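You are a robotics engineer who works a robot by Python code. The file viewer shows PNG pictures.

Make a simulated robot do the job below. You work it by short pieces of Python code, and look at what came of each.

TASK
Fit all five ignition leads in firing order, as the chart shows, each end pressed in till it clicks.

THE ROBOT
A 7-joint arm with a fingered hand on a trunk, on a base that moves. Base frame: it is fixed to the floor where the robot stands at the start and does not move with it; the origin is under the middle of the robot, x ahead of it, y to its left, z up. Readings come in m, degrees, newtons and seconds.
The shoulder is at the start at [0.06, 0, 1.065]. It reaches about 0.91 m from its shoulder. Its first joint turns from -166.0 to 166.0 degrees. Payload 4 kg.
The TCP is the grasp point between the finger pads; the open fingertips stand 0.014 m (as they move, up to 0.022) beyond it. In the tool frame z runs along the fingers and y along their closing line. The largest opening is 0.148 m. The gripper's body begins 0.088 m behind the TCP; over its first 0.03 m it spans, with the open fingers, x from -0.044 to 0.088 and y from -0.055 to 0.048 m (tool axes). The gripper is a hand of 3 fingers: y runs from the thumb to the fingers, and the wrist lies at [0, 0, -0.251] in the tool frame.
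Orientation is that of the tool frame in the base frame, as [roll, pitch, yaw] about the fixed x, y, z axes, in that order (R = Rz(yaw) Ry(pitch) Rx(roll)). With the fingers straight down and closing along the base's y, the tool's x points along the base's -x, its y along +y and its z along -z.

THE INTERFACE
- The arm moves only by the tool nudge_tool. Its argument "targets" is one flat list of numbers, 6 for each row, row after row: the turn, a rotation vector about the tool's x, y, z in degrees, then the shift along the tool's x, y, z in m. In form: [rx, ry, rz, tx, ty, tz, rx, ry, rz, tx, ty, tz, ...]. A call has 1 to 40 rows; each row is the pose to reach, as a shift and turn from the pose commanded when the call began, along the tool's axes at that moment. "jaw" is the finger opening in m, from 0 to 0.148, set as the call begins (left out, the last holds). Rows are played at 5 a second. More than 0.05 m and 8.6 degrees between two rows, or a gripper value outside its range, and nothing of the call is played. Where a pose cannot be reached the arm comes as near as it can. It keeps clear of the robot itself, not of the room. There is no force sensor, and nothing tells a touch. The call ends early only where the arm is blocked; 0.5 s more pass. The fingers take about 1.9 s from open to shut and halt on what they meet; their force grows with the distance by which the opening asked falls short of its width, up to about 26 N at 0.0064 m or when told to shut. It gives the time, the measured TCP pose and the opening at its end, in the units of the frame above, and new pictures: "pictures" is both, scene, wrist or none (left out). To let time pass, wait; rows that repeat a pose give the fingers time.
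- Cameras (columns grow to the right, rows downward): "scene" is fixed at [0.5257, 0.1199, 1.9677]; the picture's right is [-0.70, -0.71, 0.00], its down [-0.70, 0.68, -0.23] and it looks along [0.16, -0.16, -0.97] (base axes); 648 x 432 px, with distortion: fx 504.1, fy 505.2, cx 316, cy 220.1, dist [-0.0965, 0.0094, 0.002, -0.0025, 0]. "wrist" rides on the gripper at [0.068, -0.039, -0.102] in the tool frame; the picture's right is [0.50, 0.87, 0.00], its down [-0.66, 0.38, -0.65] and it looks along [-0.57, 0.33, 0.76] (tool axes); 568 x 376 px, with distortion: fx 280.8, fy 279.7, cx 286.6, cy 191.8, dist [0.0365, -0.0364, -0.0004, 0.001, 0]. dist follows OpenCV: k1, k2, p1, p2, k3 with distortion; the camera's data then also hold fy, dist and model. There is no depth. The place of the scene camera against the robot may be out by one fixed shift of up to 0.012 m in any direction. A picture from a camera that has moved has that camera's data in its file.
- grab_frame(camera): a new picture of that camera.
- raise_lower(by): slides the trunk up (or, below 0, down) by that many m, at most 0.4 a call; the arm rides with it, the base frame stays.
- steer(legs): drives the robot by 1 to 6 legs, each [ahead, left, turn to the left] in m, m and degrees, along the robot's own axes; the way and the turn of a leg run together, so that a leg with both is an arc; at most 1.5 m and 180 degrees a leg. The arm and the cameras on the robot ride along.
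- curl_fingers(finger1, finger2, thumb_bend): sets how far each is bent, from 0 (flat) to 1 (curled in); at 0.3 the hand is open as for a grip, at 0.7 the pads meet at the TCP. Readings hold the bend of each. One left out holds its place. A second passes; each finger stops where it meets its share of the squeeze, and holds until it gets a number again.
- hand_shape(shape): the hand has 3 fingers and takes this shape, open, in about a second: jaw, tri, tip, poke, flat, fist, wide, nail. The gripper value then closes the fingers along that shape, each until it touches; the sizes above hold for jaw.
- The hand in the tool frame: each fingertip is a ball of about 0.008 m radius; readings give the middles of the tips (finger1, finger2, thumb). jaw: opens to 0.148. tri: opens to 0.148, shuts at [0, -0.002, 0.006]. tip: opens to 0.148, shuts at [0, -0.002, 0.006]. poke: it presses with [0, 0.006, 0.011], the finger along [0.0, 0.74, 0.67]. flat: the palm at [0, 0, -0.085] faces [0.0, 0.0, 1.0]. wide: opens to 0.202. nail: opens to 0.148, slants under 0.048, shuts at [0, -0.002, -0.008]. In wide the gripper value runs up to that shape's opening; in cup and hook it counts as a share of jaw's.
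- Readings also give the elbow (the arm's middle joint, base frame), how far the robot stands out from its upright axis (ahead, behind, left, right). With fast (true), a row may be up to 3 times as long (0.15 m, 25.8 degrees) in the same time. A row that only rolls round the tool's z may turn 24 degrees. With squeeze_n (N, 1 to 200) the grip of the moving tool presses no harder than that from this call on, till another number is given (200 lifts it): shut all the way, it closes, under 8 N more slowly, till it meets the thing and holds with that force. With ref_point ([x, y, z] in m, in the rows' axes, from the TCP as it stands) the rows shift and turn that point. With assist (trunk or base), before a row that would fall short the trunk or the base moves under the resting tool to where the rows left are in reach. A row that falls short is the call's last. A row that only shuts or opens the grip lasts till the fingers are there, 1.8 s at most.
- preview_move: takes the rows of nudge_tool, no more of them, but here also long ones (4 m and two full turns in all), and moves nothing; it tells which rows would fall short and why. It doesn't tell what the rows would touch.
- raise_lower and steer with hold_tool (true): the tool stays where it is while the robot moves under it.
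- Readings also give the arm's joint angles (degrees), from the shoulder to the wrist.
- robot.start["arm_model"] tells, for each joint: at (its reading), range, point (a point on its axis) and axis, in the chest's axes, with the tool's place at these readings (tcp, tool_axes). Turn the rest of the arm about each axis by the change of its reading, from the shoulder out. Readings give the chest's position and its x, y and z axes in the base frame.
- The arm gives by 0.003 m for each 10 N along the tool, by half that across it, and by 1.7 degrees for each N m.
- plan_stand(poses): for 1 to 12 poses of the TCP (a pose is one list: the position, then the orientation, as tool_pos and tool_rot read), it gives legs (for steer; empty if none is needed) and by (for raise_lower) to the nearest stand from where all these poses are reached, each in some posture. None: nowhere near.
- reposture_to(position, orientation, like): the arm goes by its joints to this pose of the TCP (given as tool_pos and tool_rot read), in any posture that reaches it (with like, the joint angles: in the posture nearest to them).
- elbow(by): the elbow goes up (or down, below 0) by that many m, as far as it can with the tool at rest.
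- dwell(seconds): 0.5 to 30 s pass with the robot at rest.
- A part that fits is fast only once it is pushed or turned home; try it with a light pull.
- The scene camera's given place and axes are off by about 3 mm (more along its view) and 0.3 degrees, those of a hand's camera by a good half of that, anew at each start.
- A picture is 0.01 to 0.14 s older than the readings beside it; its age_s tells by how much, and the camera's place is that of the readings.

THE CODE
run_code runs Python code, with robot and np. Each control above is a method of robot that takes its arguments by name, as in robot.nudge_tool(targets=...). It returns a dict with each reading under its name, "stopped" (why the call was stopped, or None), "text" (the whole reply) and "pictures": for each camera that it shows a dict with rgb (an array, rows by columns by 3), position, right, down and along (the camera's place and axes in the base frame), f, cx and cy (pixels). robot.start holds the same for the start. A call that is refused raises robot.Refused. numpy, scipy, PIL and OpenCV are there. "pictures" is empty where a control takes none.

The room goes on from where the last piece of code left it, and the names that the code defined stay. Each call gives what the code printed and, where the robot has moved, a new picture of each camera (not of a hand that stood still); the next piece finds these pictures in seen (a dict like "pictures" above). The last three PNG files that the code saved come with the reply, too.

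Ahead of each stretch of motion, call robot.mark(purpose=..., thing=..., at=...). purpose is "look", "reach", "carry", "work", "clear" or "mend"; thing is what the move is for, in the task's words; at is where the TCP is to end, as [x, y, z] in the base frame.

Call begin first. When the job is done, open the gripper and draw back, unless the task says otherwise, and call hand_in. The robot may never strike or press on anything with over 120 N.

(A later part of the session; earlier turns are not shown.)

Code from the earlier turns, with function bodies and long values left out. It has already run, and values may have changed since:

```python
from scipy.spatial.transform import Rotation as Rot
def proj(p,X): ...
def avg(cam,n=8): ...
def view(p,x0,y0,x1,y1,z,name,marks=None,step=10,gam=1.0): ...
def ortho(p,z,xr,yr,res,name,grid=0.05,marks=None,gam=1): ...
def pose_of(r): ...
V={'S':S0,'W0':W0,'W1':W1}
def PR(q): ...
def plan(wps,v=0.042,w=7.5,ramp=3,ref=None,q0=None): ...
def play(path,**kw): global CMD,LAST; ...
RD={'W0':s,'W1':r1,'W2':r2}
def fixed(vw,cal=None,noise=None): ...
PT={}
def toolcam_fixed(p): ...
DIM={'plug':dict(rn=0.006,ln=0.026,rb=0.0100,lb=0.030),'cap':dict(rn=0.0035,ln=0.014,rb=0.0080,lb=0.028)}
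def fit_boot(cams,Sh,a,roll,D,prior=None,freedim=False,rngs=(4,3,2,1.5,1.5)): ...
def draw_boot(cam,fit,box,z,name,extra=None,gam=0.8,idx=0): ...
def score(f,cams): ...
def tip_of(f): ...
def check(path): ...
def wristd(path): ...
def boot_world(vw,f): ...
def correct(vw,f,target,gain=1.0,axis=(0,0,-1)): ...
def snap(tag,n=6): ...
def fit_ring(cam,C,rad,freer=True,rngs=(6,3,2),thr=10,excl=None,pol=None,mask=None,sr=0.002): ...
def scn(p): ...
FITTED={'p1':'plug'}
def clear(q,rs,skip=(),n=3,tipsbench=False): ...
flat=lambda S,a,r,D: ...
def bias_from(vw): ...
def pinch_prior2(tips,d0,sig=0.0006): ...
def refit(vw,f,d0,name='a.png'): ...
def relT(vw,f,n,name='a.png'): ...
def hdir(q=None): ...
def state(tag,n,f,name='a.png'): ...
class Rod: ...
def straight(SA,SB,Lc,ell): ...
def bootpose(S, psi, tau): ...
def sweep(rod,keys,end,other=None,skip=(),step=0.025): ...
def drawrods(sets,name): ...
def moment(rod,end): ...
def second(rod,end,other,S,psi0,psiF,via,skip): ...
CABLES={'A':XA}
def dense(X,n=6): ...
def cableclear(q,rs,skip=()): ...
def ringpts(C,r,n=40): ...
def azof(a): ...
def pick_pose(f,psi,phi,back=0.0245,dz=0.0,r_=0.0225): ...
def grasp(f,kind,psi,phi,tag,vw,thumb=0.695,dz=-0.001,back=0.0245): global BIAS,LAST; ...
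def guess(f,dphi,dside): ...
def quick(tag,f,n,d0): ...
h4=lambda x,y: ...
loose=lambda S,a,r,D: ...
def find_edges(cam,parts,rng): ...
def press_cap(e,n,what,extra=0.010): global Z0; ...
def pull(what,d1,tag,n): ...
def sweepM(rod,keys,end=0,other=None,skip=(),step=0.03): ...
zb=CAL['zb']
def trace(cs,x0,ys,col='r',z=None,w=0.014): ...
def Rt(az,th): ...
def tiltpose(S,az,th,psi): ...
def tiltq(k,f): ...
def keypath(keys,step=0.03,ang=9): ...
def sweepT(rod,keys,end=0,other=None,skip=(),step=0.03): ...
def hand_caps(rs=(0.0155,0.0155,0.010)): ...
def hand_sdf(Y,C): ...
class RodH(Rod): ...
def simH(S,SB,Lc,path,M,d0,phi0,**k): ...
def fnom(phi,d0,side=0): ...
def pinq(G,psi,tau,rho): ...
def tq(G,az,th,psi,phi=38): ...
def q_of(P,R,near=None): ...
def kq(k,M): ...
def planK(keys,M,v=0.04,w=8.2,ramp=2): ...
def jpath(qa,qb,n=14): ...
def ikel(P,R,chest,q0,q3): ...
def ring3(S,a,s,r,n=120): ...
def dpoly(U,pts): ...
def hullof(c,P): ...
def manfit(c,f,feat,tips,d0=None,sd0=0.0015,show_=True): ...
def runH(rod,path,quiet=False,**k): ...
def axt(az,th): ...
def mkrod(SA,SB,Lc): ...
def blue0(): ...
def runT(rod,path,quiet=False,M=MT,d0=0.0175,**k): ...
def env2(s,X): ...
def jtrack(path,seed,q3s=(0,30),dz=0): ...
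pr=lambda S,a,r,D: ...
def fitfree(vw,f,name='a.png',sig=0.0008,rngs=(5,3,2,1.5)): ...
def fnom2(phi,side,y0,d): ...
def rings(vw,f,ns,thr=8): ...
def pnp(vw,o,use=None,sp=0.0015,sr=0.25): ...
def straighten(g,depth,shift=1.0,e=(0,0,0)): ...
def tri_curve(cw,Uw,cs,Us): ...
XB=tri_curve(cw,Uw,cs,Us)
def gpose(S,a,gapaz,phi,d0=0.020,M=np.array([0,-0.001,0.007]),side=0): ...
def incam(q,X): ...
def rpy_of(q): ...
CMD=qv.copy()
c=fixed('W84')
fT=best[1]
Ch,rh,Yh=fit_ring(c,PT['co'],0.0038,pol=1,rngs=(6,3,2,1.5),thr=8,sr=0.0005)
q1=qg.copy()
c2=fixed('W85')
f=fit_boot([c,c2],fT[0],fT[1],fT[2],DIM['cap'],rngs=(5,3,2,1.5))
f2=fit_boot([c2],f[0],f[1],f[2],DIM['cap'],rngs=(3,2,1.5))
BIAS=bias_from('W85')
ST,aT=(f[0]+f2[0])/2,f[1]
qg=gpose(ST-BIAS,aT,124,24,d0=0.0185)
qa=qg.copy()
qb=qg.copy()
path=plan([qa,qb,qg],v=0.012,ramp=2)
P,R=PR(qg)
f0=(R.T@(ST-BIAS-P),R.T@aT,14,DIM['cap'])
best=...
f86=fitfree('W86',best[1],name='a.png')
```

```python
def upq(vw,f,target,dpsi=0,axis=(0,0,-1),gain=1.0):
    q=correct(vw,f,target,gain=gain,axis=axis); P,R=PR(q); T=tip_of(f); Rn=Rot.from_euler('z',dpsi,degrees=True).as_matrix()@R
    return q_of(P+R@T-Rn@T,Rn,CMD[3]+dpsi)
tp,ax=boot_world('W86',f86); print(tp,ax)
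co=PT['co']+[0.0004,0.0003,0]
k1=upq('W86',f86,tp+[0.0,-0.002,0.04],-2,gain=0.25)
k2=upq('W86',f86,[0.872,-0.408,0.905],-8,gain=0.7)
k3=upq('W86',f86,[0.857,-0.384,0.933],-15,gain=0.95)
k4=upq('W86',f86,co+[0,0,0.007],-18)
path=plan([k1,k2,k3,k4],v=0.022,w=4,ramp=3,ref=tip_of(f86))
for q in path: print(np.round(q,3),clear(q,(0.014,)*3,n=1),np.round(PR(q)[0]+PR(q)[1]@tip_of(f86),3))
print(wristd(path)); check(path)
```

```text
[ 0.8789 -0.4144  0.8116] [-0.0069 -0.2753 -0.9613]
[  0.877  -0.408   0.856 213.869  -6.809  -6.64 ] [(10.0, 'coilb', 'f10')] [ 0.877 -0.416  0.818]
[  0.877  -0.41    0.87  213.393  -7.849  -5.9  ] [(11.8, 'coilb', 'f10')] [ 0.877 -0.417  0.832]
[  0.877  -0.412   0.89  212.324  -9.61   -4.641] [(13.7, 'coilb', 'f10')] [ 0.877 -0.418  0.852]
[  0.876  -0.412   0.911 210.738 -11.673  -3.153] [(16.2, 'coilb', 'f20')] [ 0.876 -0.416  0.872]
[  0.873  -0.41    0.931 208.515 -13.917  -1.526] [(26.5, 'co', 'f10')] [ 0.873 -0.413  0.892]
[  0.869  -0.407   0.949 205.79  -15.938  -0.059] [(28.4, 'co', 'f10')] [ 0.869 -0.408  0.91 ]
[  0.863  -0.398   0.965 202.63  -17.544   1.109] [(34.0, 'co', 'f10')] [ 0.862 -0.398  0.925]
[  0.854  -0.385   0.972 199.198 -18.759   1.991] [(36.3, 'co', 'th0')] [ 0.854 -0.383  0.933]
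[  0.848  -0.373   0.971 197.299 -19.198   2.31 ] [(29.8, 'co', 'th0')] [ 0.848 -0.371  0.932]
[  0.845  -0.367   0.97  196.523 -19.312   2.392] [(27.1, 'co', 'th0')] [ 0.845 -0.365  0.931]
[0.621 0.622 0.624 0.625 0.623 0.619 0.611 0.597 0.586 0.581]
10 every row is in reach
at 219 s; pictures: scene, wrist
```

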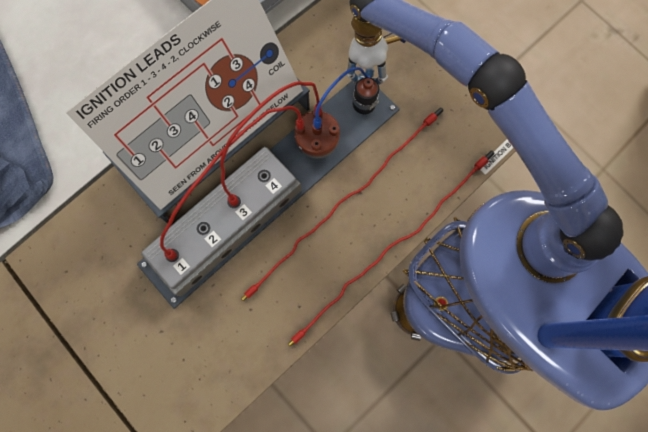

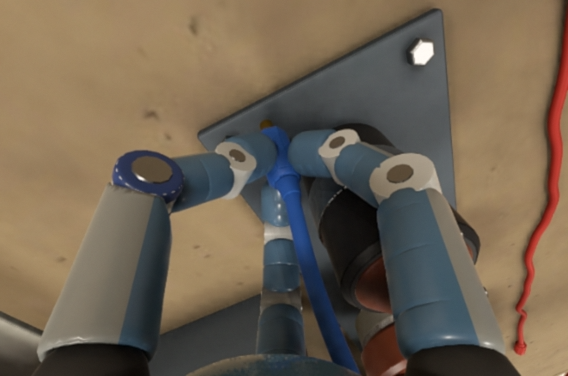

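```python
robot.mark(purpose='carry',thing='coil lead, coil end',at=list(k4[:3]))
play(path)
snap('W87',6); f87=fitfree('W87',f86,name='a.png')
o87=rings('W87',f87,('co',)); tp,ax=boot_world('W87',f87); print('tip-socket by height',np.round((tp-o87['co'][0])*1000,2),ax)
c=fixed('W87'); print('cam-socket',c['position']-PT['co']); u=proj(c,PT['co']).astype(int)
view(V['W87'],u[0]-50,u[1]-45,u[0]+70,u[1]+75,8,'b.png',gam=0.7,marks=[y for k in (3,5) for y in o87['co'][k]])
```

```text
t 221.0 stopped None pos [ 0.846  -0.3669  0.9703] err mm [ 1.2 -0.   0.7] rot err [-0.08 -0.13  0.07] open 0.0135 bend [0.69, 0.67, 0.67] 
 tips [[0.0096, 0.006, 0.005], [-0.0125, 0.007, 0.0054], [-0.0001, -0.0121, 0.0043]] 
 q [9.2, 41.6, 4.4, 70.3, 16.4, 74.1, -118.0] chest [0.2393, -0.3831, 1.0653]
score 30 phi 19.2 side 2.9 roll 11 d0 24.7 offset -4.9 contacts behind shoulder [24.2 25.3 19.4] radial [12.3 11.9 13. ] S [-0.0007 -0.0063  0.0269] sd [0.54 0.24 1.13 0.35 0.33]
W87 co hole [ 0.59 -1.29] 3.96 82 | rim [ 0.6  -1.24] 5.21 74 | outer [ 0.12 -1.79] 10.74 74
tip-socket by height [0.04 2.43 6.66] [-0.0066 -0.0016 -1.    ]
cam-socket [-0.05   -0.0898  0.1287]
at 221 s; pictures: scene, wrist, a.png, b.png
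```

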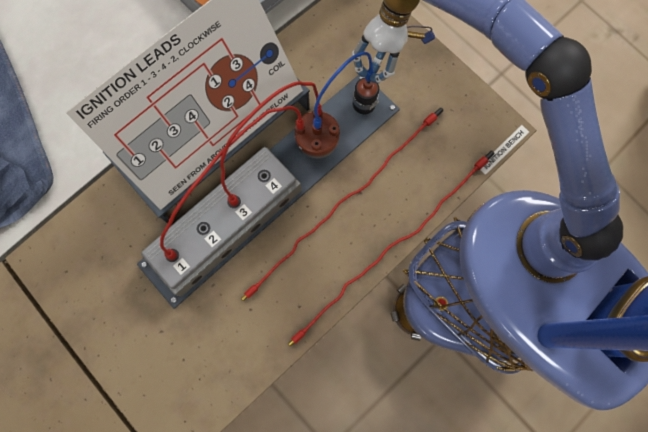

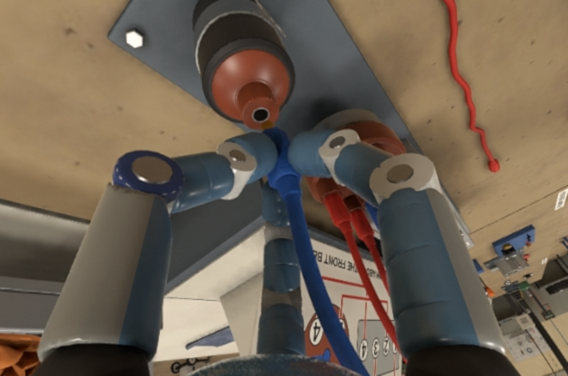

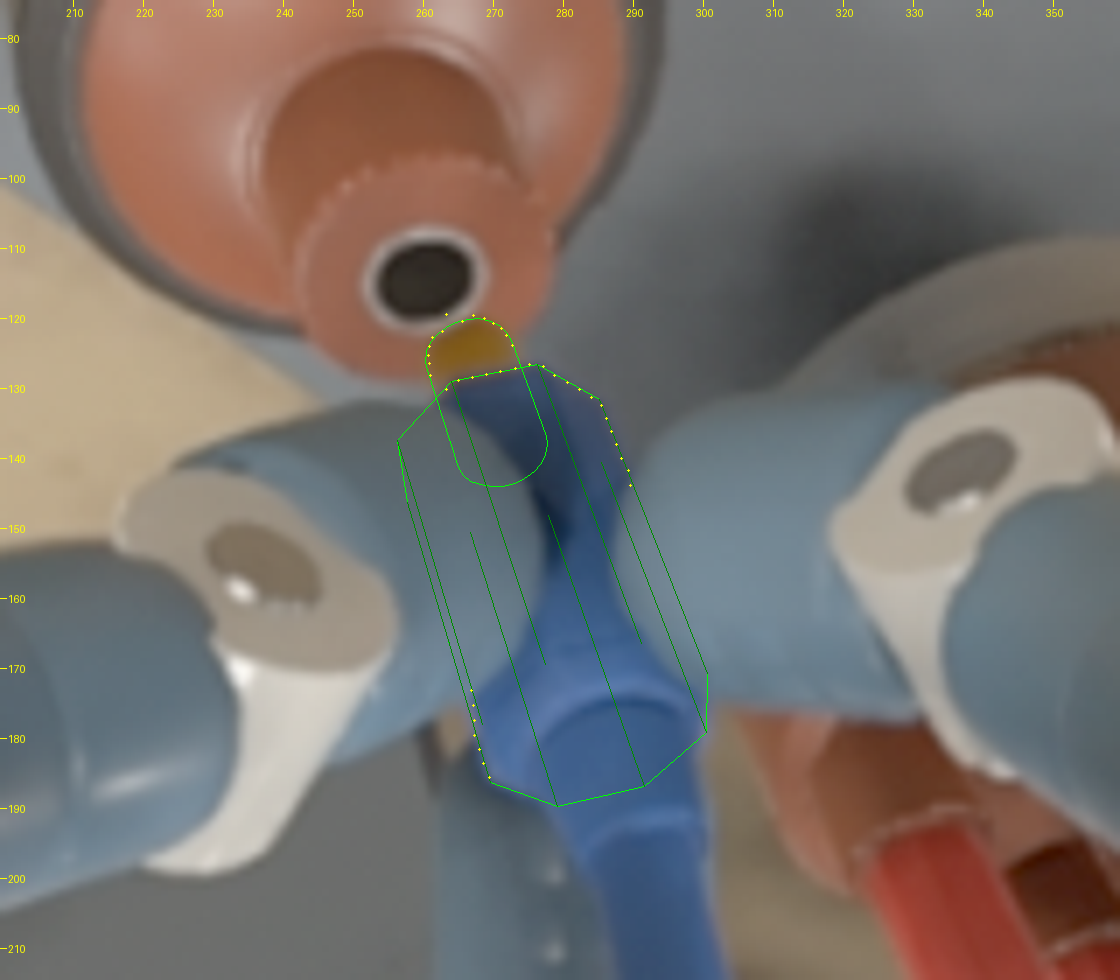

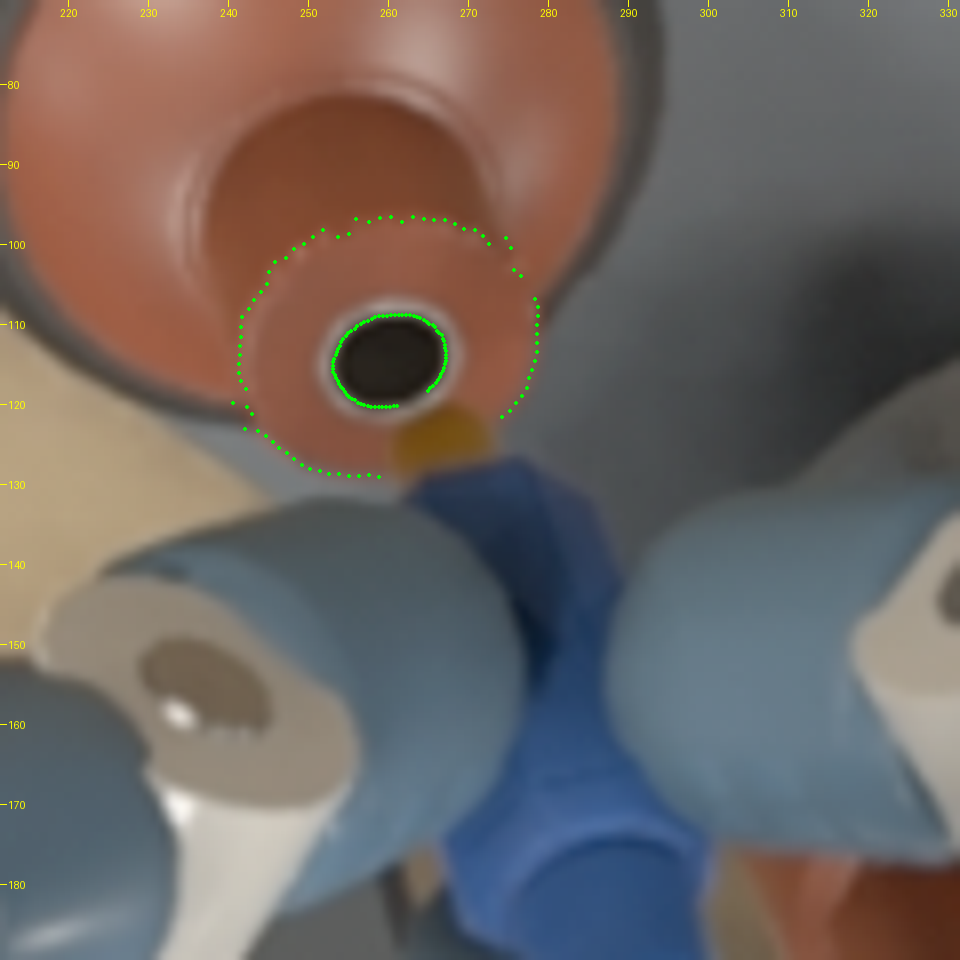

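```python
e=tp-o87['co'][0]+np.array([-0.0002,-0.0003,0.0005]); Q0=CMD.copy(); Q0[:3]-=e
rows=[Q0+np.r_[np.array(d)/1000,0,0,0] for d in ((-0.4,-0.4,4.0),(-0.4,-0.7,1.6),(-0.1,-0.1,0),(0.2,0.3,-1.8),(0.1,0.2,-4.0))]
robot.mark(purpose='work',thing='coil lead, coil end',at=list(rows[-1][:3]))
play(rows)
snap('W88',6)
c=fixed('W88'); u=proj(c,PT['co']).astype(int)
view(V['W88'],200,75,360,215,7,'b.png',gam=0.6)
```

```text
t 222.3 stopped None pos [ 0.8462 -0.3694  0.96  ] err mm [ 1.1 -0.6  1.5] rot err [-0.08 -0.13  0.07] open 0.0138 bend [0.69, 0.67, 0.67] 
 tips [[0.0096, 0.006, 0.005], [-0.0125, 0.007, 0.0054], [-0.0001, -0.0121, 0.0043]] 
 q [9.5, 42.3, 4.5, 70.9, 16.4, 72.9, -118.7] chest [0.2391, -0.3831, 1.0653]
at 222 s; pictures: scene, wrist, b.png
```

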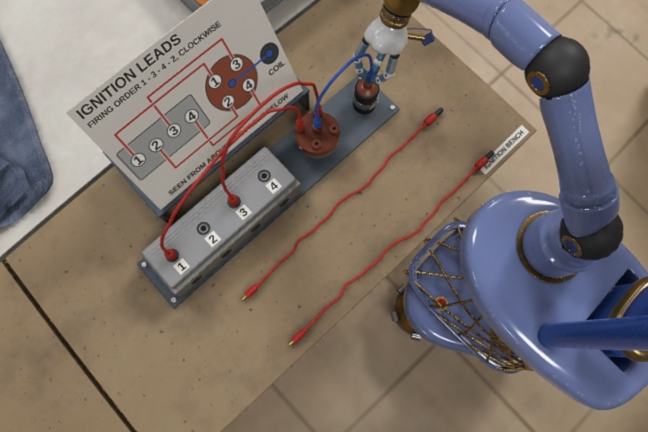

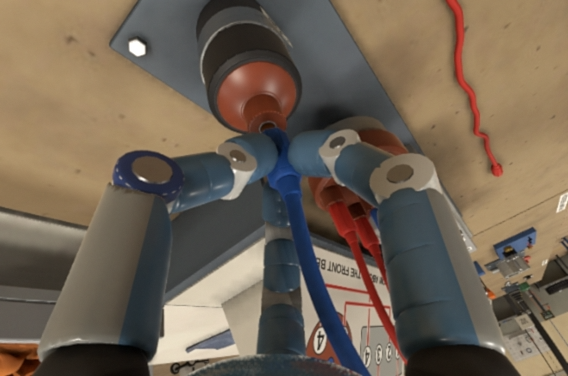

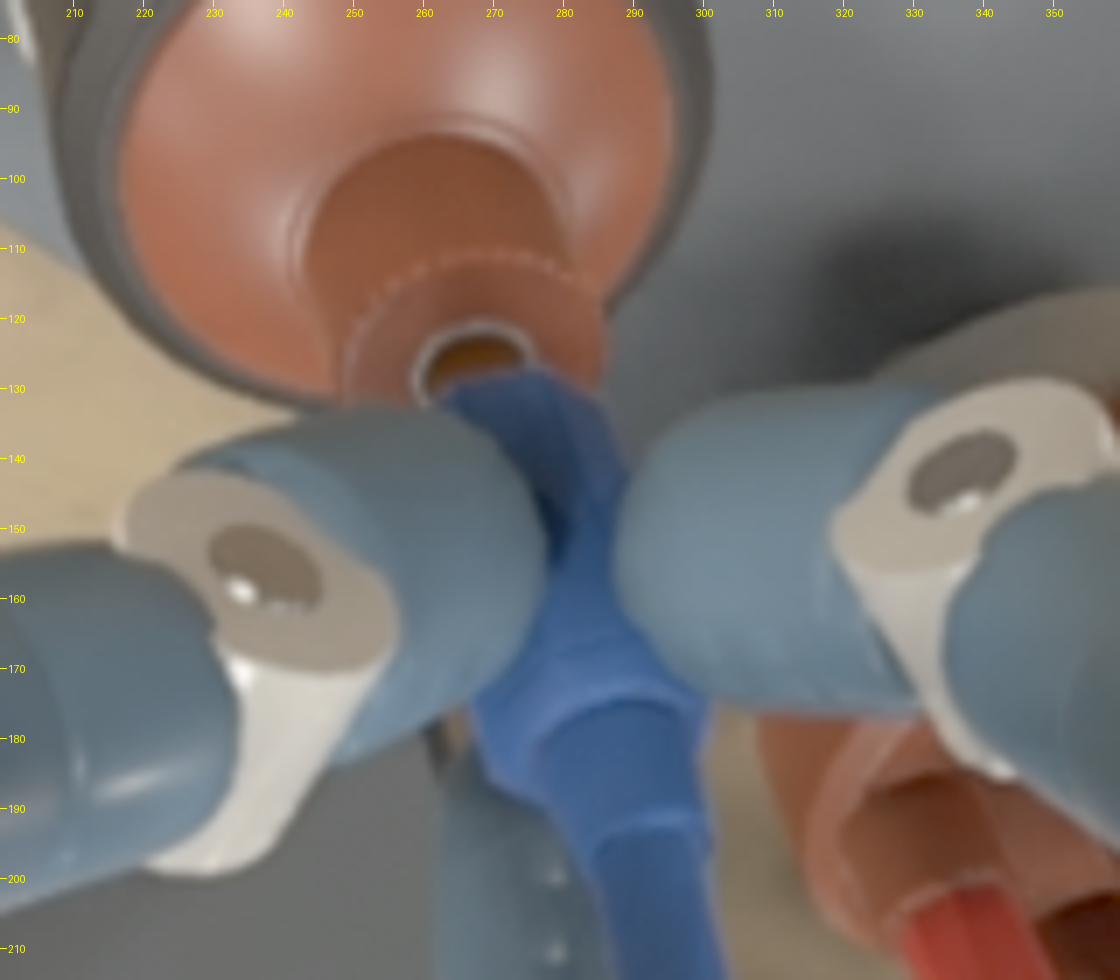

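```python
Z0=Q0.copy()
rows=[Z0+np.r_[-hdir()*l+[0,0,-d],0,0,0] for d,l in((0.007,0),(0.011,0.0003),(0.016,0.0007),(0.020,0.0011),(0.0224,0.0014))]
robot.mark(purpose='work',thing='coil lead, coil end',at=list(Z0[:3]+[0,0,-0.0124]))
play(rows); state('W89','co',None)
view(V['W89'],200,75,360,215,7,'b.png',gam=0.6)
view(avg('scene',4),330,40,410,120,12,'c.png',step=10,gam=0.7)
```

```text
t 223.4 stopped None pos [ 0.8459 -0.3698  0.9493] err mm [0.5 0.6 9.2] rot err [ 0.3  -0.34  0.19] open 0.0156 bend [0.69, 0.67, 0.67] 
 tips [[0.0095, 0.0069, 0.0043], [-0.0127, 0.008, 0.0055], [0.0003, -0.0097, 0.0027]] 
 q [9.9, 43.3, 4.8, 71.6, 16.6, 71.3, -119.6] chest [0.2363, -0.3838, 1.0635]
lag [0.7 1.9 8.4] pinch-mouth [-1.6  4.3 22.8]
at 223 s; pictures: scene, wrist, a.png, b.png, c.png
```

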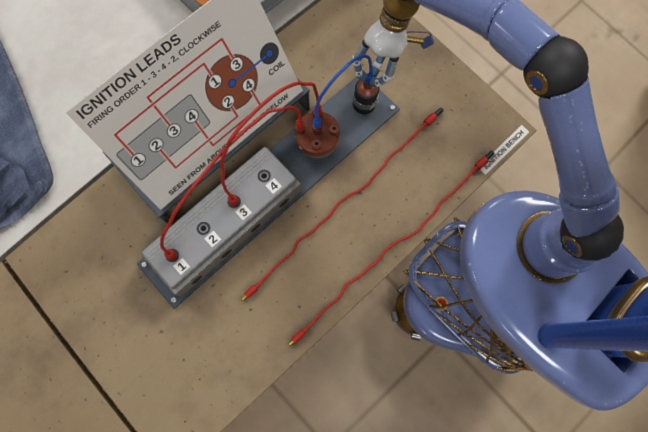

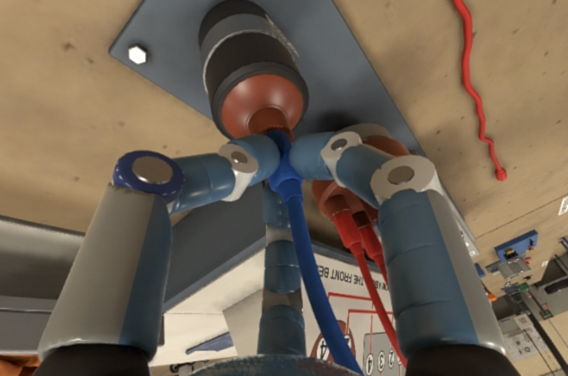

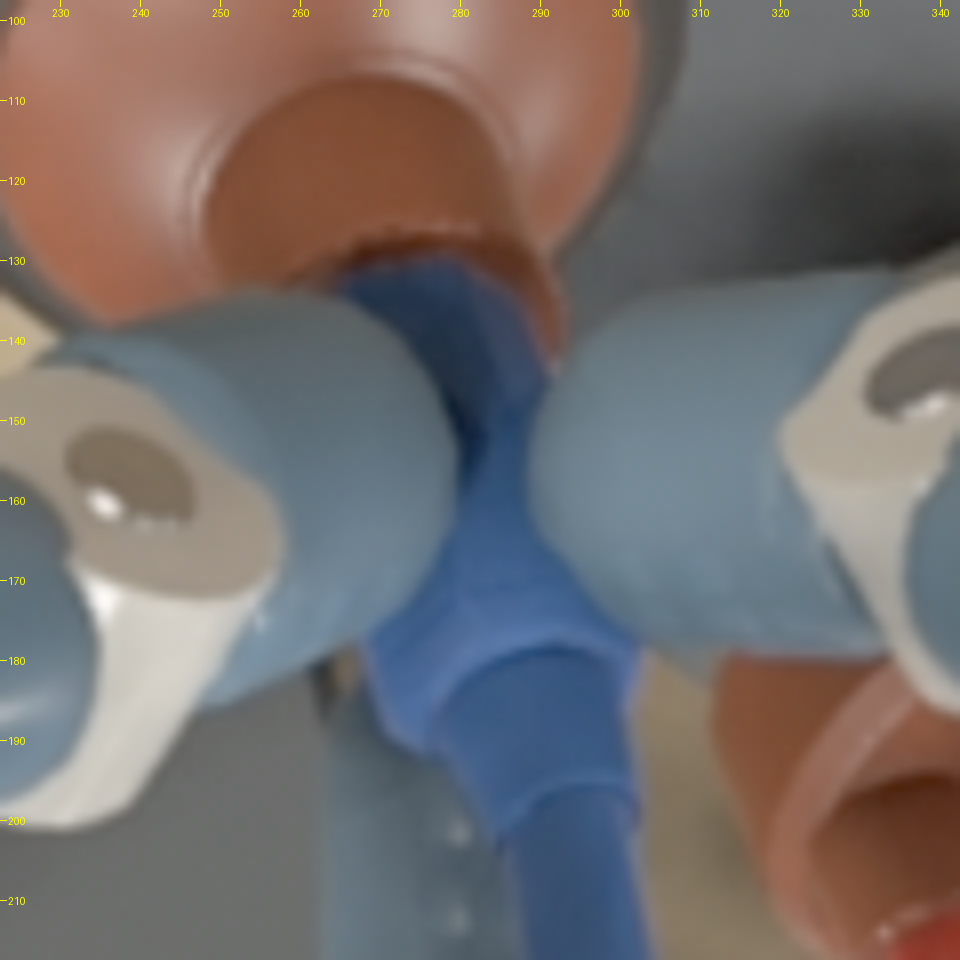

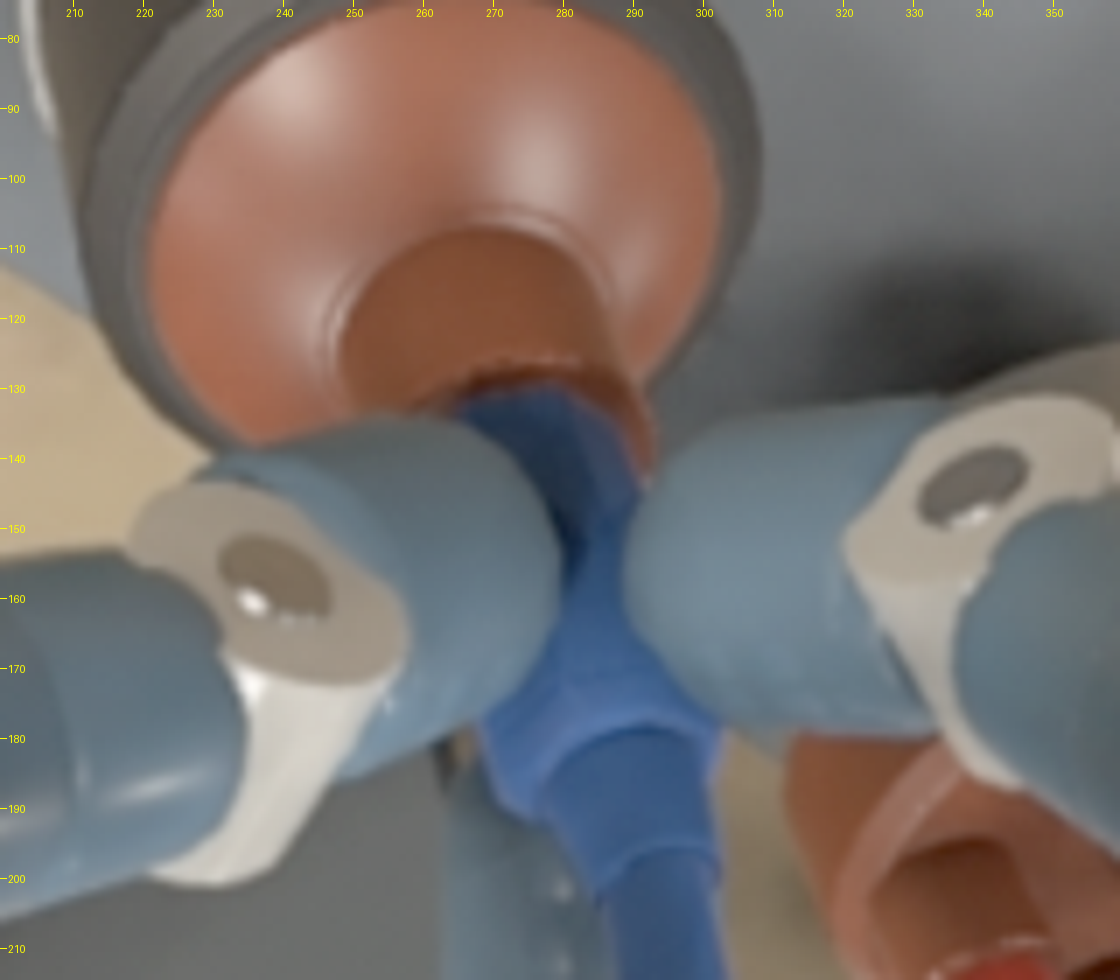

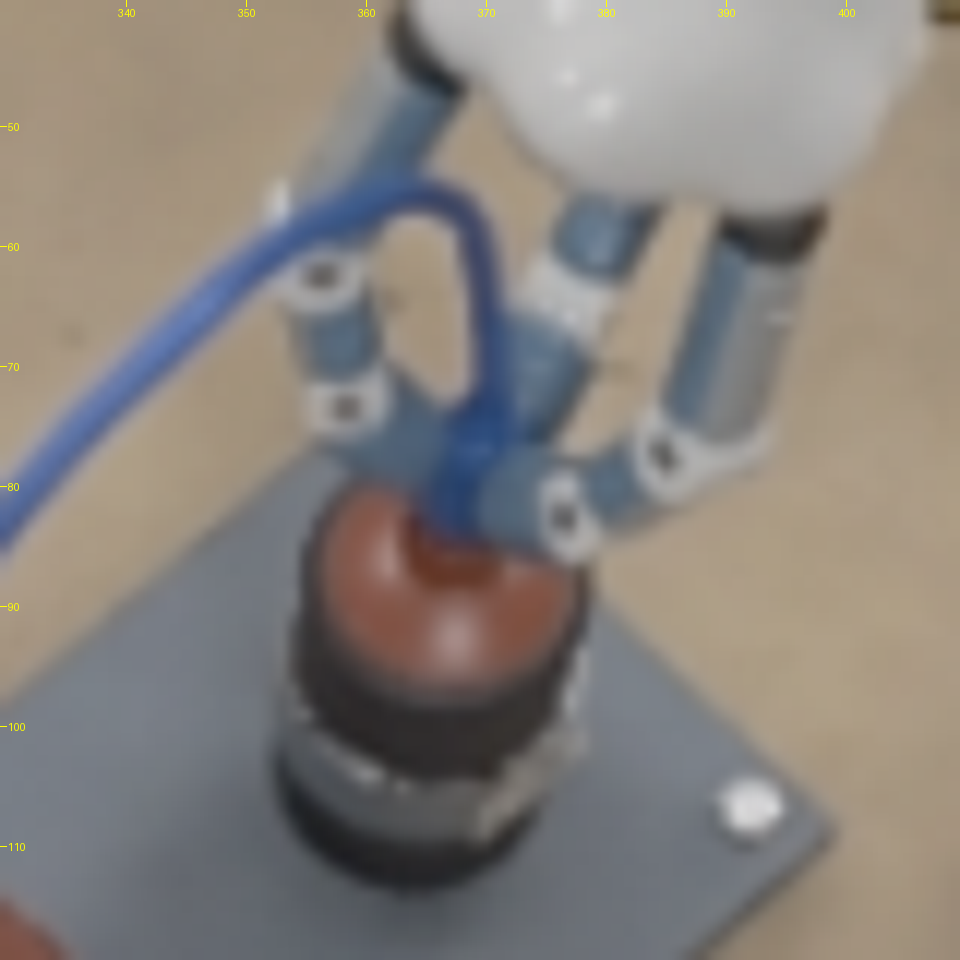

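```python
pull('coil lead, coil end',0.0098,'W90','co')
view(V['W90'],200,75,360,215,7,'b.png',gam=0.6)
```

```text
t 224.4 stopped None pos [ 0.8457 -0.3686  0.9491] err mm [ 0.7  0.4 -3.6] rot err [-0.04  0.09  0.08] open 0.0152 bend [0.69, 0.67, 0.66] 
 tips [[0.0099, 0.0064, 0.0049], [-0.0132, 0.0073, 0.0047], [0.0007, -0.0123, 0.0041]] 
 q [9.6, 42.9, 4.8, 71.5, 16.2, 71.8, -118.9] chest [0.2393, -0.3841, 1.065]
lag [ 1.1  1.2 -2.2] pinch-mouth [-1.4  4.4 24.7]
at 224 s; pictures: scene, wrist, a.png, b.png
```

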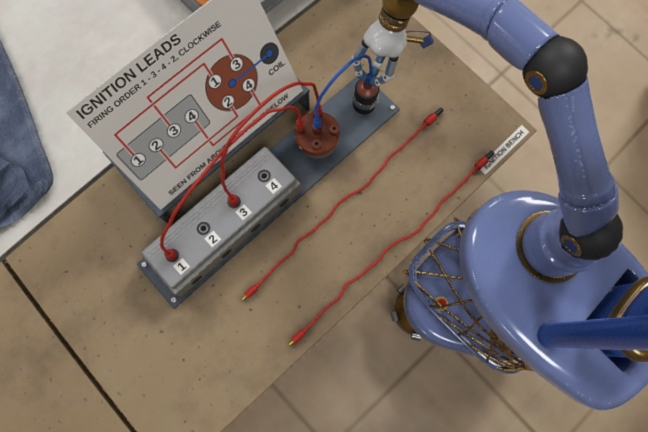

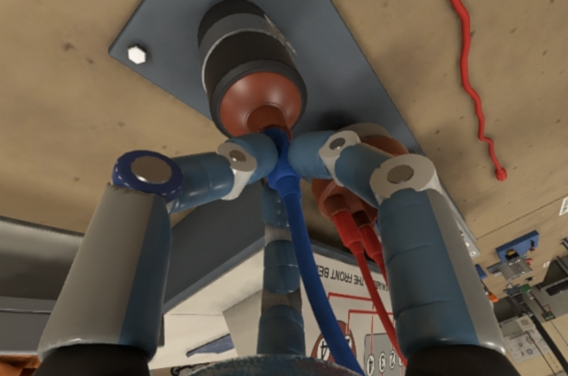

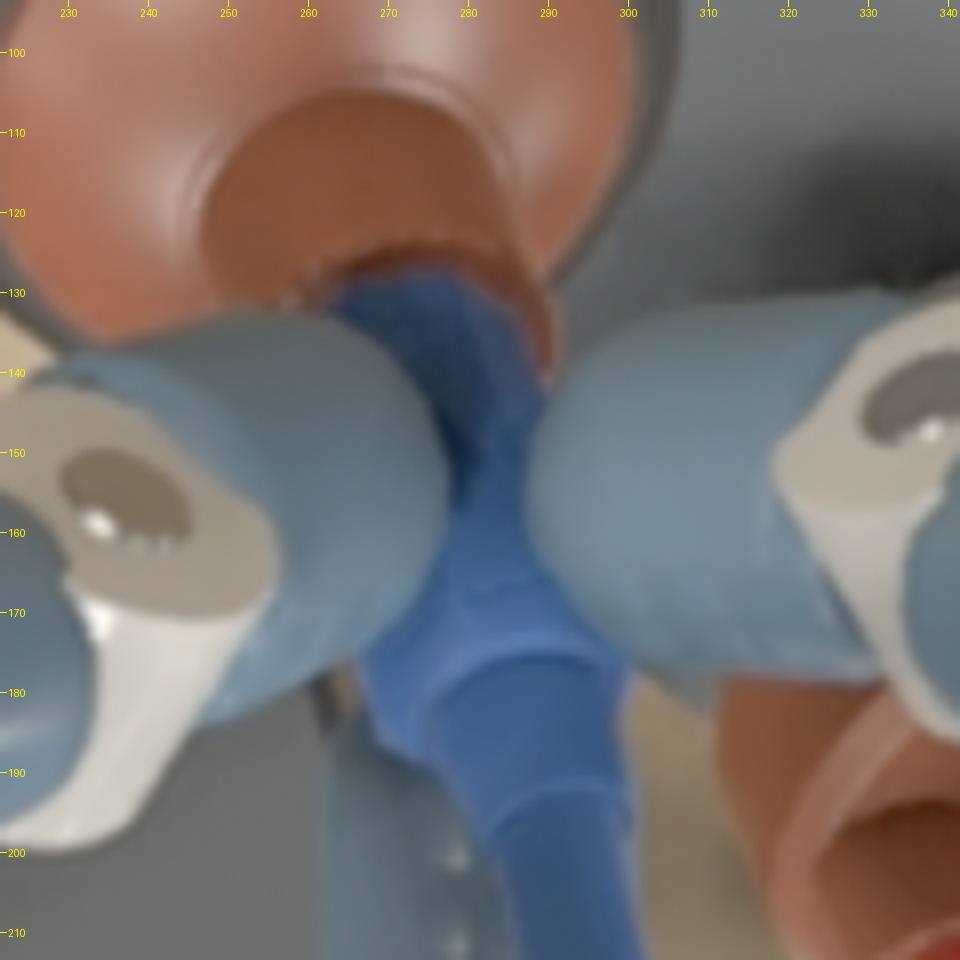

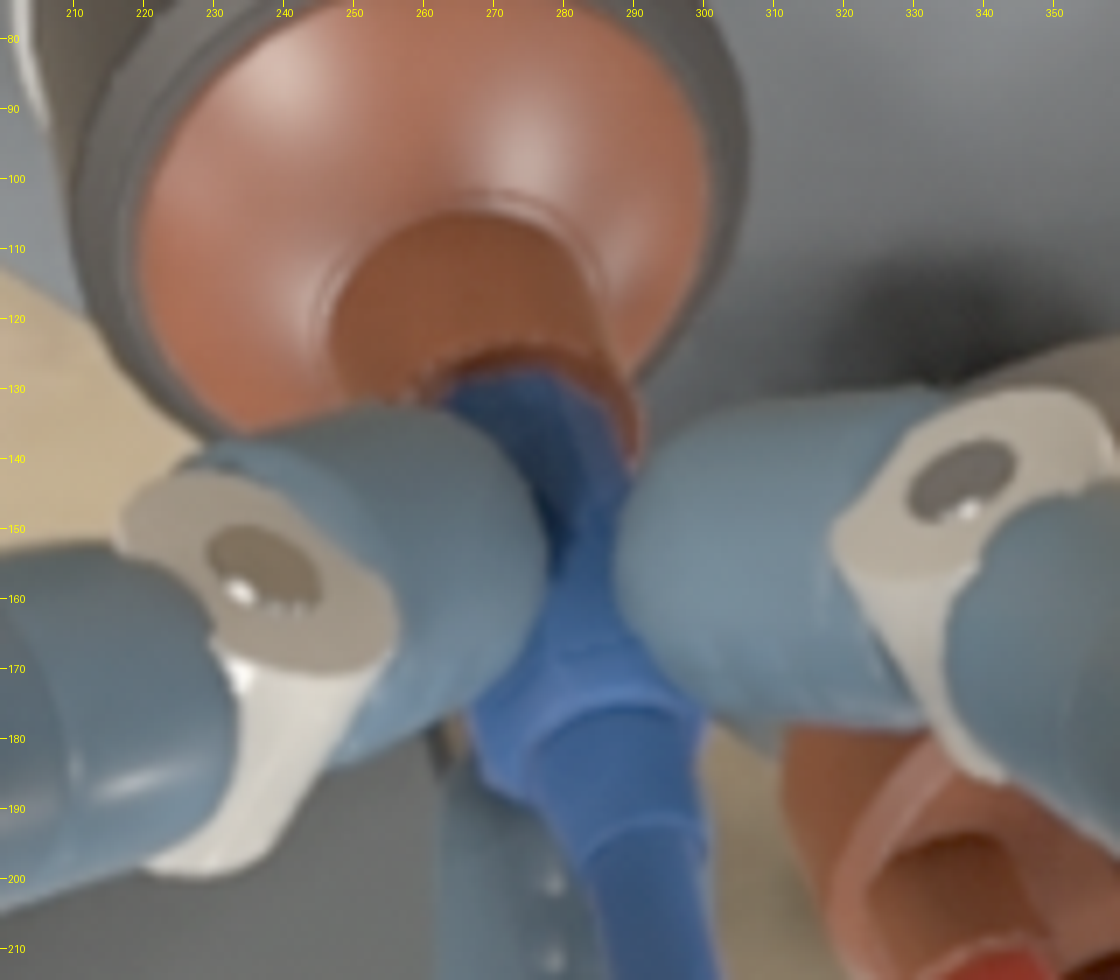

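```python
FITTED['co']='cap'
for k,r in RD.items():
    if 'fingertips' in r:
        q=q_of(*pose_of(r)); t=np.array(r['fingertips']); 
        fs=globals().get('f'+k[1:]); s=''
        if isinstance(fs,tuple) and len(fs)>3 and np.linalg.norm(fs[0])<0.1:
            S,a=fs[:2]; M=(t[0]+t[1])/2; d=S-M; o=d-a*(d@a); e=np.cross(a,[1,0,0.]); e/=np.linalg.norm(e)
            s='rb %.1f phi %.0f side %.0f d0 %.1f off %.1f'%(fs[3]['rb']*1000,np.degrees(np.arctan2(-a[1],a[2])),np.degrees(np.arcsin(a[0])),d@a*1000,o@e*1000)
        print(k,r['t'],np.round(q[:3],3),np.round(q[3:]),r['bend'],'gap %.1f'%(np.linalg.norm(t[0]-t[1])*1000),s)
```

```text
gap 141.3 rb 8.3 phi 24 side -0 d0 36.4 off -38.4
W1 2.1 [ 0.587 -0.067  1.17 ] [-180.    0.   -0.] [0.3, 0.3, 0.3] gap 141.3 
W2 8.0 [0.738 0.386 0.879] [ 0. 45. -0.] [0.6, 0.6, 0.6] gap 43.7 
W3 9.6 [0.74  0.411 0.823] [ 0. 54. -0.] [0.62, 0.62, 0.63] gap 38.9 
W7 17.0 [0.854 0.222 0.966] [ 65. -37.  -0.] [0.63, 0.63, 0.7] gap 31.9 rb 10.3 phi 50 side 10 d0 24.7 off 1.1
W8 19.5 [0.853 0.228 0.956] [ 64. -52.  11.] [0.63, 0.63, 0.7] gap 31.9 rb 10.3 phi 52 side 11 d0 25.0 off 1.8
W9 21.1 [0.852 0.229 0.939] [ 64. -52.  11.] [0.63, 0.63, 0.72] gap 30.6 rb 10.3 phi 40 side -2 d0 25.3 off 1.6
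W10 22.4 [0.851 0.228 0.931] [ 63. -52.  11.] [0.63, 0.62, 0.7] gap 30.6 
W11 23.3 [0.851 0.23  0.926] [ 63. -52.  11.] [0.63, 0.61, 0.7] gap 29.8 
W12 24.2 [0.847 0.231 0.925] [ 63. -52.  11.] [0.62, 0.61, 0.7] gap 30.4 
W13 25.5 [0.853 0.229 0.929] [ 64. -52.  11.] [0.63, 0.63, 0.7] gap 31.3 
W14 26.8 [0.853 0.228 0.934] [ 63. -51.  11.] [0.63, 0.64, 0.69] gap 31.9 
W15 29.7 [0.864 0.219 0.93 ] [ 58. -24.   0.] [0.61, 0.61, 0.61] gap 41.8 
W16 31.4 [0.864 0.221 0.933] [ 58. -24.   0.] [0.67, 0.67, 0.64] gap 26.4 
W17 33.0 [0.864 0.22  0.927] [ 58. -24.  -0.] [0.67, 0.67, 0.64] gap 25.5 
W18 33.8 [0.863 0.221 0.92 ] [ 58. -24.  -0.] [0.67, 0.67, 0.64] gap 25.5 
W19 34.2 [0.863 0.221 0.92 ] [ 58. -24.  -0.] [0.67, 0.67, 0.64] gap 24.7 
W20 35.1 [0.866 0.221 0.921] [ 58. -24.   0.] [0.67, 0.67, 0.64] gap 25.7 
W21 38.2 [0.72  0.169 1.01 ] [ 90. -10.  -0.] [0.59, 0.58, 0.58] gap 50.5 
W22 41.9 [ 0.728 -0.227  0.857] [169.  52.  -0.] [0.61, 0.61, 0.61] gap 43.4 
W23 43.2 [ 0.732 -0.228  0.821] [168.  52.   0.] [0.64, 0.64, 0.63] gap 33.6 
W24 44.3 [ 0.732 -0.229  0.822] [168.  52.  -0.] [0.65, 0.65, 0.67] gap 31.5 rb 8.2 phi 36 side 4 d0 23.5 off -0.9
W25 45.5 [ 0.731 -0.229  0.822] [168.  52.  -0.] [0.66, 0.66, 0.7] gap 27.8 rb 8.2 phi 38 side 4 d0 21.9 off 1.2
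W26 47.0 [ 0.723 -0.224  0.87 ] [168.  52.  -0.] [0.67, 0.67, 0.71] gap 24.8 rb 8.2 phi 35 side 3 d0 21.9 off 2.9
W27 48.6 [ 0.723 -0.225  0.87 ] [168.  52.  -0.] [0.67, 0.68, 0.72] gap 23.5 rb 8.1 phi 38 side 3 d0 20.4 off 4.2
W28 51.4 [ 0.73  -0.23   0.825] [168.  52.  -0.] [0.63, 0.63, 0.62] gap 36.6 
W29 53.2 [ 0.729 -0.227  0.82 ] [168.  52.  -0.] [0.64, 0.65, 0.69] gap 27.6 rb 8.2 phi 37 side 2 d0 22.0 off 0.1
W30 57.7 [ 0.87  -0.177  0.964] [ 82. -37.   2.] [0.65, 0.65, 0.69] gap 28.3 rb 8.2 phi 38 side -4 d0 22.8 off -0.9
W31 58.8 [ 0.868 -0.178  0.954] [ 82. -38.  -4.] [0.65, 0.65, 0.69] gap 28.3 rb 8.2 phi 39 side -3 d0 22.4 off -0.6
W32 60.3 [ 0.868 -0.179  0.942] [ 82. -39.  -3.] [0.64, 0.65, 0.69] gap 25.9 
W33 61.3 [ 0.867 -0.177  0.936] [ 82. -39.  -4.] [0.63, 0.64, 0.69] gap 26.1 
W34 62.1 [ 0.866 -0.179  0.934] [ 82. -39.  -4.] [0.63, 0.64, 0.69] gap 26.1 
W35 63.0 [ 0.871 -0.178  0.939] [ 82. -38.  -3.] [0.65, 0.65, 0.69] gap 27.4 
W36 64.4 [ 0.834 -0.174  0.972] [ 82. -38.  -4.] [0.62, 0.62, 0.62] gap 39.8 
W37 68.7 [0.645 0.072 0.864] [-2. 55.  0.] [0.6, 0.6, 0.6] gap 44.9 
W38 70.9 [0.646 0.083 0.821] [-2. 55. -0.] [0.63, 0.63, 0.69] gap 29.5 rb 10.3 phi 35 side -0 d0 22.1 off -1.1
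W39 75.5 [0.849 0.048 0.962] [ 72. -41.   7.] [0.63, 0.63, 0.71] gap 30.4 rb 10.3 phi 58 side 8 d0 22.6 off 1.8
W40 76.9 [0.844 0.05  0.951] [ 70. -58.   8.] [0.63, 0.63, 0.71] gap 31.0 rb 10.3 phi 55 side 9 d0 23.2 off 1.6
W41 76.9 [0.844 0.05  0.951] [ 70. -58.   8.] [0.63, 0.63, 0.71] gap 31.0 rb 10.3 phi 58 side 10 d0 23.9 off 1.3
W42 79.5 [0.844 0.05  0.935] [ 69. -58.   8.] [0.63, 0.63, 0.68] gap 30.5 
W43 81.0 [0.846 0.051 0.936] [ 70. -33.   3.] [0.63, 0.63, 0.68] gap 29.5 
W44 83.1 [0.843 0.052 0.917] [ 69. -34.   3.] [0.64, 0.61, 0.7] gap 29.9 
W45 84.0 [0.846 0.049 0.922] [ 70. -33.   3.] [0.64, 0.63, 0.7] gap 29.8 
W46 86.6 [ 0.721 -0.021  1.   ] [105. -10.   0.] [0.6, 0.6, 0.6] gap 44.8 
W47 89.7 [ 0.658 -0.413  0.852] [154.  53.   0.] [0.63, 0.63, 0.62] gap 36.9 
W48 91.8 [ 0.673 -0.378  0.822] [154.  45.   0.] [0.63, 0.63, 0.63] gap 36.1 
W49 93.8 [ 0.674 -0.379  0.821] [154.  45.   0.] [0.65, 0.65, 0.69] gap 27.1 rb 8.3 phi 44 side -0 d0 25.9 off 0.2
W50 97.4 [ 0.869 -0.239  0.965] [120. -44.  -0.] [0.65, 0.65, 0.69] gap 26.8 rb 8.3 phi 41 side -2 d0 25.7 off 1.3
W51 98.5 [ 0.868 -0.24   0.954] [120. -42.  -2.] [0.65, 0.65, 0.69] gap 26.8 rb 8.3 phi 41 side -2 d0 25.8 off 1.1
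W52 100.3 [ 0.865 -0.241  0.937] [120. -42.  -1.] [0.64, 0.64, 0.69] gap 27.0 
W53 101.2 [ 0.868 -0.239  0.941] [120. -42.  -2.] [0.65, 0.65, 0.69] gap 25.8 
W54 103.6 [ 0.837 -0.258  0.97 ] [120. -42.  -1.] [0.62, 0.62, 0.63] gap 38.8 
W55 108.4 [0.625 0.319 0.86 ] [-4. 53.  0.] [0.61, 0.61, 0.61] gap 42.8 
W56 110.5 [0.624 0.318 0.819] [-4. 54. -0.] [0.65, 0.65, 0.69] gap 27.4 rb 8.3 phi 38 side 2 d0 22.9 off 1.3
W57 116.1 [ 0.827 -0.207  0.995] [ 81. -43.  -3.] [0.67, 0.67, 0.69] gap 20.7 rb 8.3 phi 62 side 14 d0 21.8 off 0.9
W58 120.4 [ 0.601 -0.06   0.853] [171.  54.  -0.] [0.61, 0.61, 0.61] gap 43.3 
W59 122.7 [ 0.6   -0.067  0.819] [170.  54.   0.] [0.65, 0.65, 0.69] gap 27.9 rb 8.3 phi 37 side -0 d0 19.1 off 0.5
W60 126.8 [ 0.74  -0.286  0.954] [ 65. -66.  47.] [0.65, 0.65, 0.69] gap 28.6 rb 8.3 phi 60 side -5 d0 14.3 off -0.0
W61 126.8 [ 0.74  -0.286  0.954] [ 65. -66.  47.] [0.65, 0.65, 0.69] gap 28.6 rb 8.3 phi 21 side -14 d0 20.9 off 2.5
W62 138.4 [ 0.827 -0.363  0.972] [ 85. -50. -15.] [0.65, 0.65, 0.69] gap 28.6 
W63 143.0 [ 0.828 -0.363  0.973] [ 85. -50. -15.] [0.65, 0.65, 0.6] gap 28.6 rb 8.3 phi 25 side -14 d0 19.5 off 2.4
W64 148.5 [ 0.825 -0.363  0.963] [ 82. -38. -16.] [0.65, 0.65, 0.6] gap 28.6 rb 8.3 phi 23 side -14 d0 19.8 off 3.0
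W65 154.4 [ 0.834 -0.362  0.951] [ 82. -39. -16.] [0.68, 0.68, 0.6] gap 19.1 
W66 154.4 [ 0.834 -0.362  0.951] [ 82. -39. -16.] [0.68, 0.68, 0.6] gap 19.1 
W67 163.0 [ 0.681 -0.267  0.85 ] [73. 12.  0.] [0.55, 0.55, 0.55] gap 60.1 
W68 165.0 [ 0.683 -0.266  0.822] [81. 12.  0.] [0.62, 0.62, 0.55] gap 38.7 
W69 166.1 [ 0.683 -0.265  0.822] [81. 12.  0.] [0.66, 0.64, 0.56] gap 25.7 rb 8.3 phi 79 side 7 d0 20.9 off 2.9
W70 166.1 [ 0.683 -0.265  0.822] [81. 12.  0.] [0.66, 0.64, 0.56] gap 25.7 
W71 168.1 [ 0.557 -0.211  0.829] [73. 57.  0.] [0.66, 0.66, 0.56] gap 22.5 rb 8.3 phi 45 side 5 d0 19.5 off 0.8
W72 174.1 [ 0.556 -0.209  0.82 ] [72. 55.  0.] [0.65, 0.64, 0.6] gap 28.2 
W73 174.1 [ 0.556 -0.209  0.82 ] [72. 55.  0.] [0.65, 0.64, 0.6] gap 28.2 
W74 180.9 [ 0.555 -0.209  0.819] [69. 55.  0.] [0.67, 0.64, 0.67] gap 25.1 rb 8.3 phi 37 side 6 d0 21.4 off -5.1
W75 182.4 [ 0.572 -0.084  0.851] [47. 70. -8.] [0.67, 0.64, 0.67] gap 25.9 rb 8.3 phi 34 side 5 d0 20.2 off -5.5
W76 186.4 [0.657 0.004 0.995] [139. -55. -39.] [0.68, 0.64, 0.66] gap 24.6 rb 8.3 phi 21 side 13 d0 21.2 off -6.4
W77 193.7 [ 0.83  -0.205  0.979] [ 80. -44.  10.] [0.68, 0.64, 0.67] gap 23.2 rb 8.3 phi 21 side 15 d0 20.7 off -7.0
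W78 199.0 [ 0.841 -0.198  0.963] [ 82. -33.  13.] [0.68, 0.64, 0.67] gap 23.2 rb 8.3 phi 20 side 13 d0 21.0 off -7.0
W79 200.3 [ 0.843 -0.198  0.957] [ 82. -33.  14.] [0.68, 0.64, 0.67] gap 22.9 rb 8.3 phi 17 side 10 d0 21.8 off -7.5
W80 202.7 [ 0.85  -0.2    0.956] [ 84. -25.  13.] [0.68, 0.65, 0.65] gap 22.7 
W81 204.4 [ 0.847 -0.199  0.944] [ 84. -25.  14.] [0.68, 0.63, 0.67] gap 22.9 
W82 205.8 [ 0.849 -0.2    0.947] [ 84. -25.  13.] [0.68, 0.64, 0.66] gap 23.5 
W83 209.0 [ 0.788 -0.213  0.988] [ 84. -36.   6.] [0.64, 0.64, 0.64] gap 32.8 
W84 214.5 [ 0.882 -0.448  0.933] [-144.   -7.  -10.] [0.64, 0.64, 0.64] gap 32.2 
W85 215.9 [ 0.886 -0.422  0.88 ] [-146.   -6.   -7.] [0.63, 0.62, 0.63] gap 38.0 
W86 218.6 [ 0.878 -0.405  0.849] [-146.   -6.   -7.] [0.69, 0.67, 0.67] gap 22.1 rb 8.3 phi 19 side 2 d0 23.9 off -6.1
W87 221.0 [ 0.846 -0.367  0.97 ] [-163.  -19.    3.] [0.69, 0.67, 0.67] gap 22.1 rb 8.3 phi 19 side 3 d0 24.7 off -4.9
W88 222.3 [ 0.846 -0.369  0.96 ] [-163.  -19.    3.] [0.69, 0.67, 0.67] gap 22.1 
W89 223.4 [ 0.846 -0.37   0.949] [-163.  -20.    3.] [0.69, 0.67, 0.67] gap 22.3 
W90 224.4 [ 0.846 -0.369  0.949] [-163.  -19.    2.] [0.69, 0.67, 0.66] gap 23.1
at 224 s; pictures: none, as the robot has not moved
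```

```python
S91=avg('scene',10); cs=scn(S91)
def fitflat(cams,S0,az,kind,prior=flat):
    best=None
    for da in (-6,0,6):
        a=np.array([np.cos(np.radians(az+da)),np.sin(np.radians(az+da)),0]); S=np.r_[S0[:2],zb+DIM[kind]['rb']*0.924]
        try: f=fit_boot(cams,S,a,0,DIM[kind],prior=prior,rngs=(4,3,2,1.5))
        except Exception as e: continue
        sc=score(f,cams)
        if best is None or sc>best[0]: best=(sc,f)
    f=best[1]; print(kind,'score %.0f'%best[0],np.round(f[0],4),'az %.1f'%np.degrees(np.arctan2(f[1][1],f[1][0])),'slope %.1f'%np.degrees(np.arcsin(f[1][2])),'roll %.0f'%f[2]); return f
fB=fitflat([cs],[0.702,-0.47],-90,'plug'); fD=fitflat([cs],[0.54,-0.475],-90,'plug')
fBb=fitflat([cs],[0.704,0.165],90,'cap'); fDb=fitflat([cs],[0.556,0.162],90,'cap')
draw_boot(cs,fB,(405,95,455,140),16,'a.png')
XBl=trace(cs,0.70,np.linspace(-0.42,0.12,19)); XDl=trace(cs,0.54,np.linspace(-0.42,0.12,19)); print(np.round(XBl[:,0],3),np.round(XDl[:,0],3))
print(DIM); print({k:np.round(v[::2],3).tolist() for k,v in CABLES.items() if k!='blue'})
ortho(cs,zb+0.005,(0.45,1.0),(-0.65,0.55),0.001,'b.png')
```

```text
plug score 22 [ 0.7022 -0.4681  0.8103] az -91.8 slope -0.3 roll -2
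plug score 21 [ 0.5368 -0.474   0.8103] az -91.1 slope -0.2 roll 1
cap score 15 [0.7041 0.1688 0.8085] az 89.4 slope 0.2 roll 2
cap score 15 [0.5567 0.162  0.8085] az 87.6 slope 0.3 roll 2
[0.704 0.703 0.703 0.705 0.705 0.7   0.698 0.697 0.704 0.71  0.709 0.705 0.706 0.709 0.712 0.704 0.707 0.706 0.704] [0.538 0.536 0.537 0.54  0.537 0.534 0.533 0.536 0.546 0.553 0.552 0.552 0.553 0.559 0.559 0.554 0.557 0.556 0.555]
{'plug': {'rn': 0.0063, 'ln': 0.0277, 'rb': 0.01028, 'lb': 0.028}, 'cap': {'rn': 0.0035, 'ln': 0.0124, 'rb': 0.0083, 'lb': 0.028}}
{'A': [[0.865, 0.22, 0.898], [0.865, 0.217, 0.963], [0.864, 0.199, 1.007], [0.865, 0.165, 1.043], [0.867, 0.122, 1.068], [0.87, 0.074, 1.082], [0.874, 0.024, 1.089], [0.877, -0.026, 1.087], [0.88, -0.075, 1.076], [0.88, -0.12, 1.055], [0.88, -0.155, 1.021], [0.879, -0.175, 0.978], [0.879, -0.178, 0.912]], 'C': [[0.859, 0.044, 0.898], [0.86, 0.044, 0.963], [0.862, 0.039, 1.011], [0.865, 0.025, 1.056], [0.868, -0.002, 1.096], [0.87, -0.04, 1.124], [0.872, -0.087, 1.136], [0.873, -0.135, 1.13], [0.874, -0.176, 1.106], [0.875, -0.207, 1.07], [0.876, -0.225, 1.025], [0.877, -0.231, 0.978], [0.877, -0.231, 0.912]]}
at 224 s; pictures: a.png, b.png
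```

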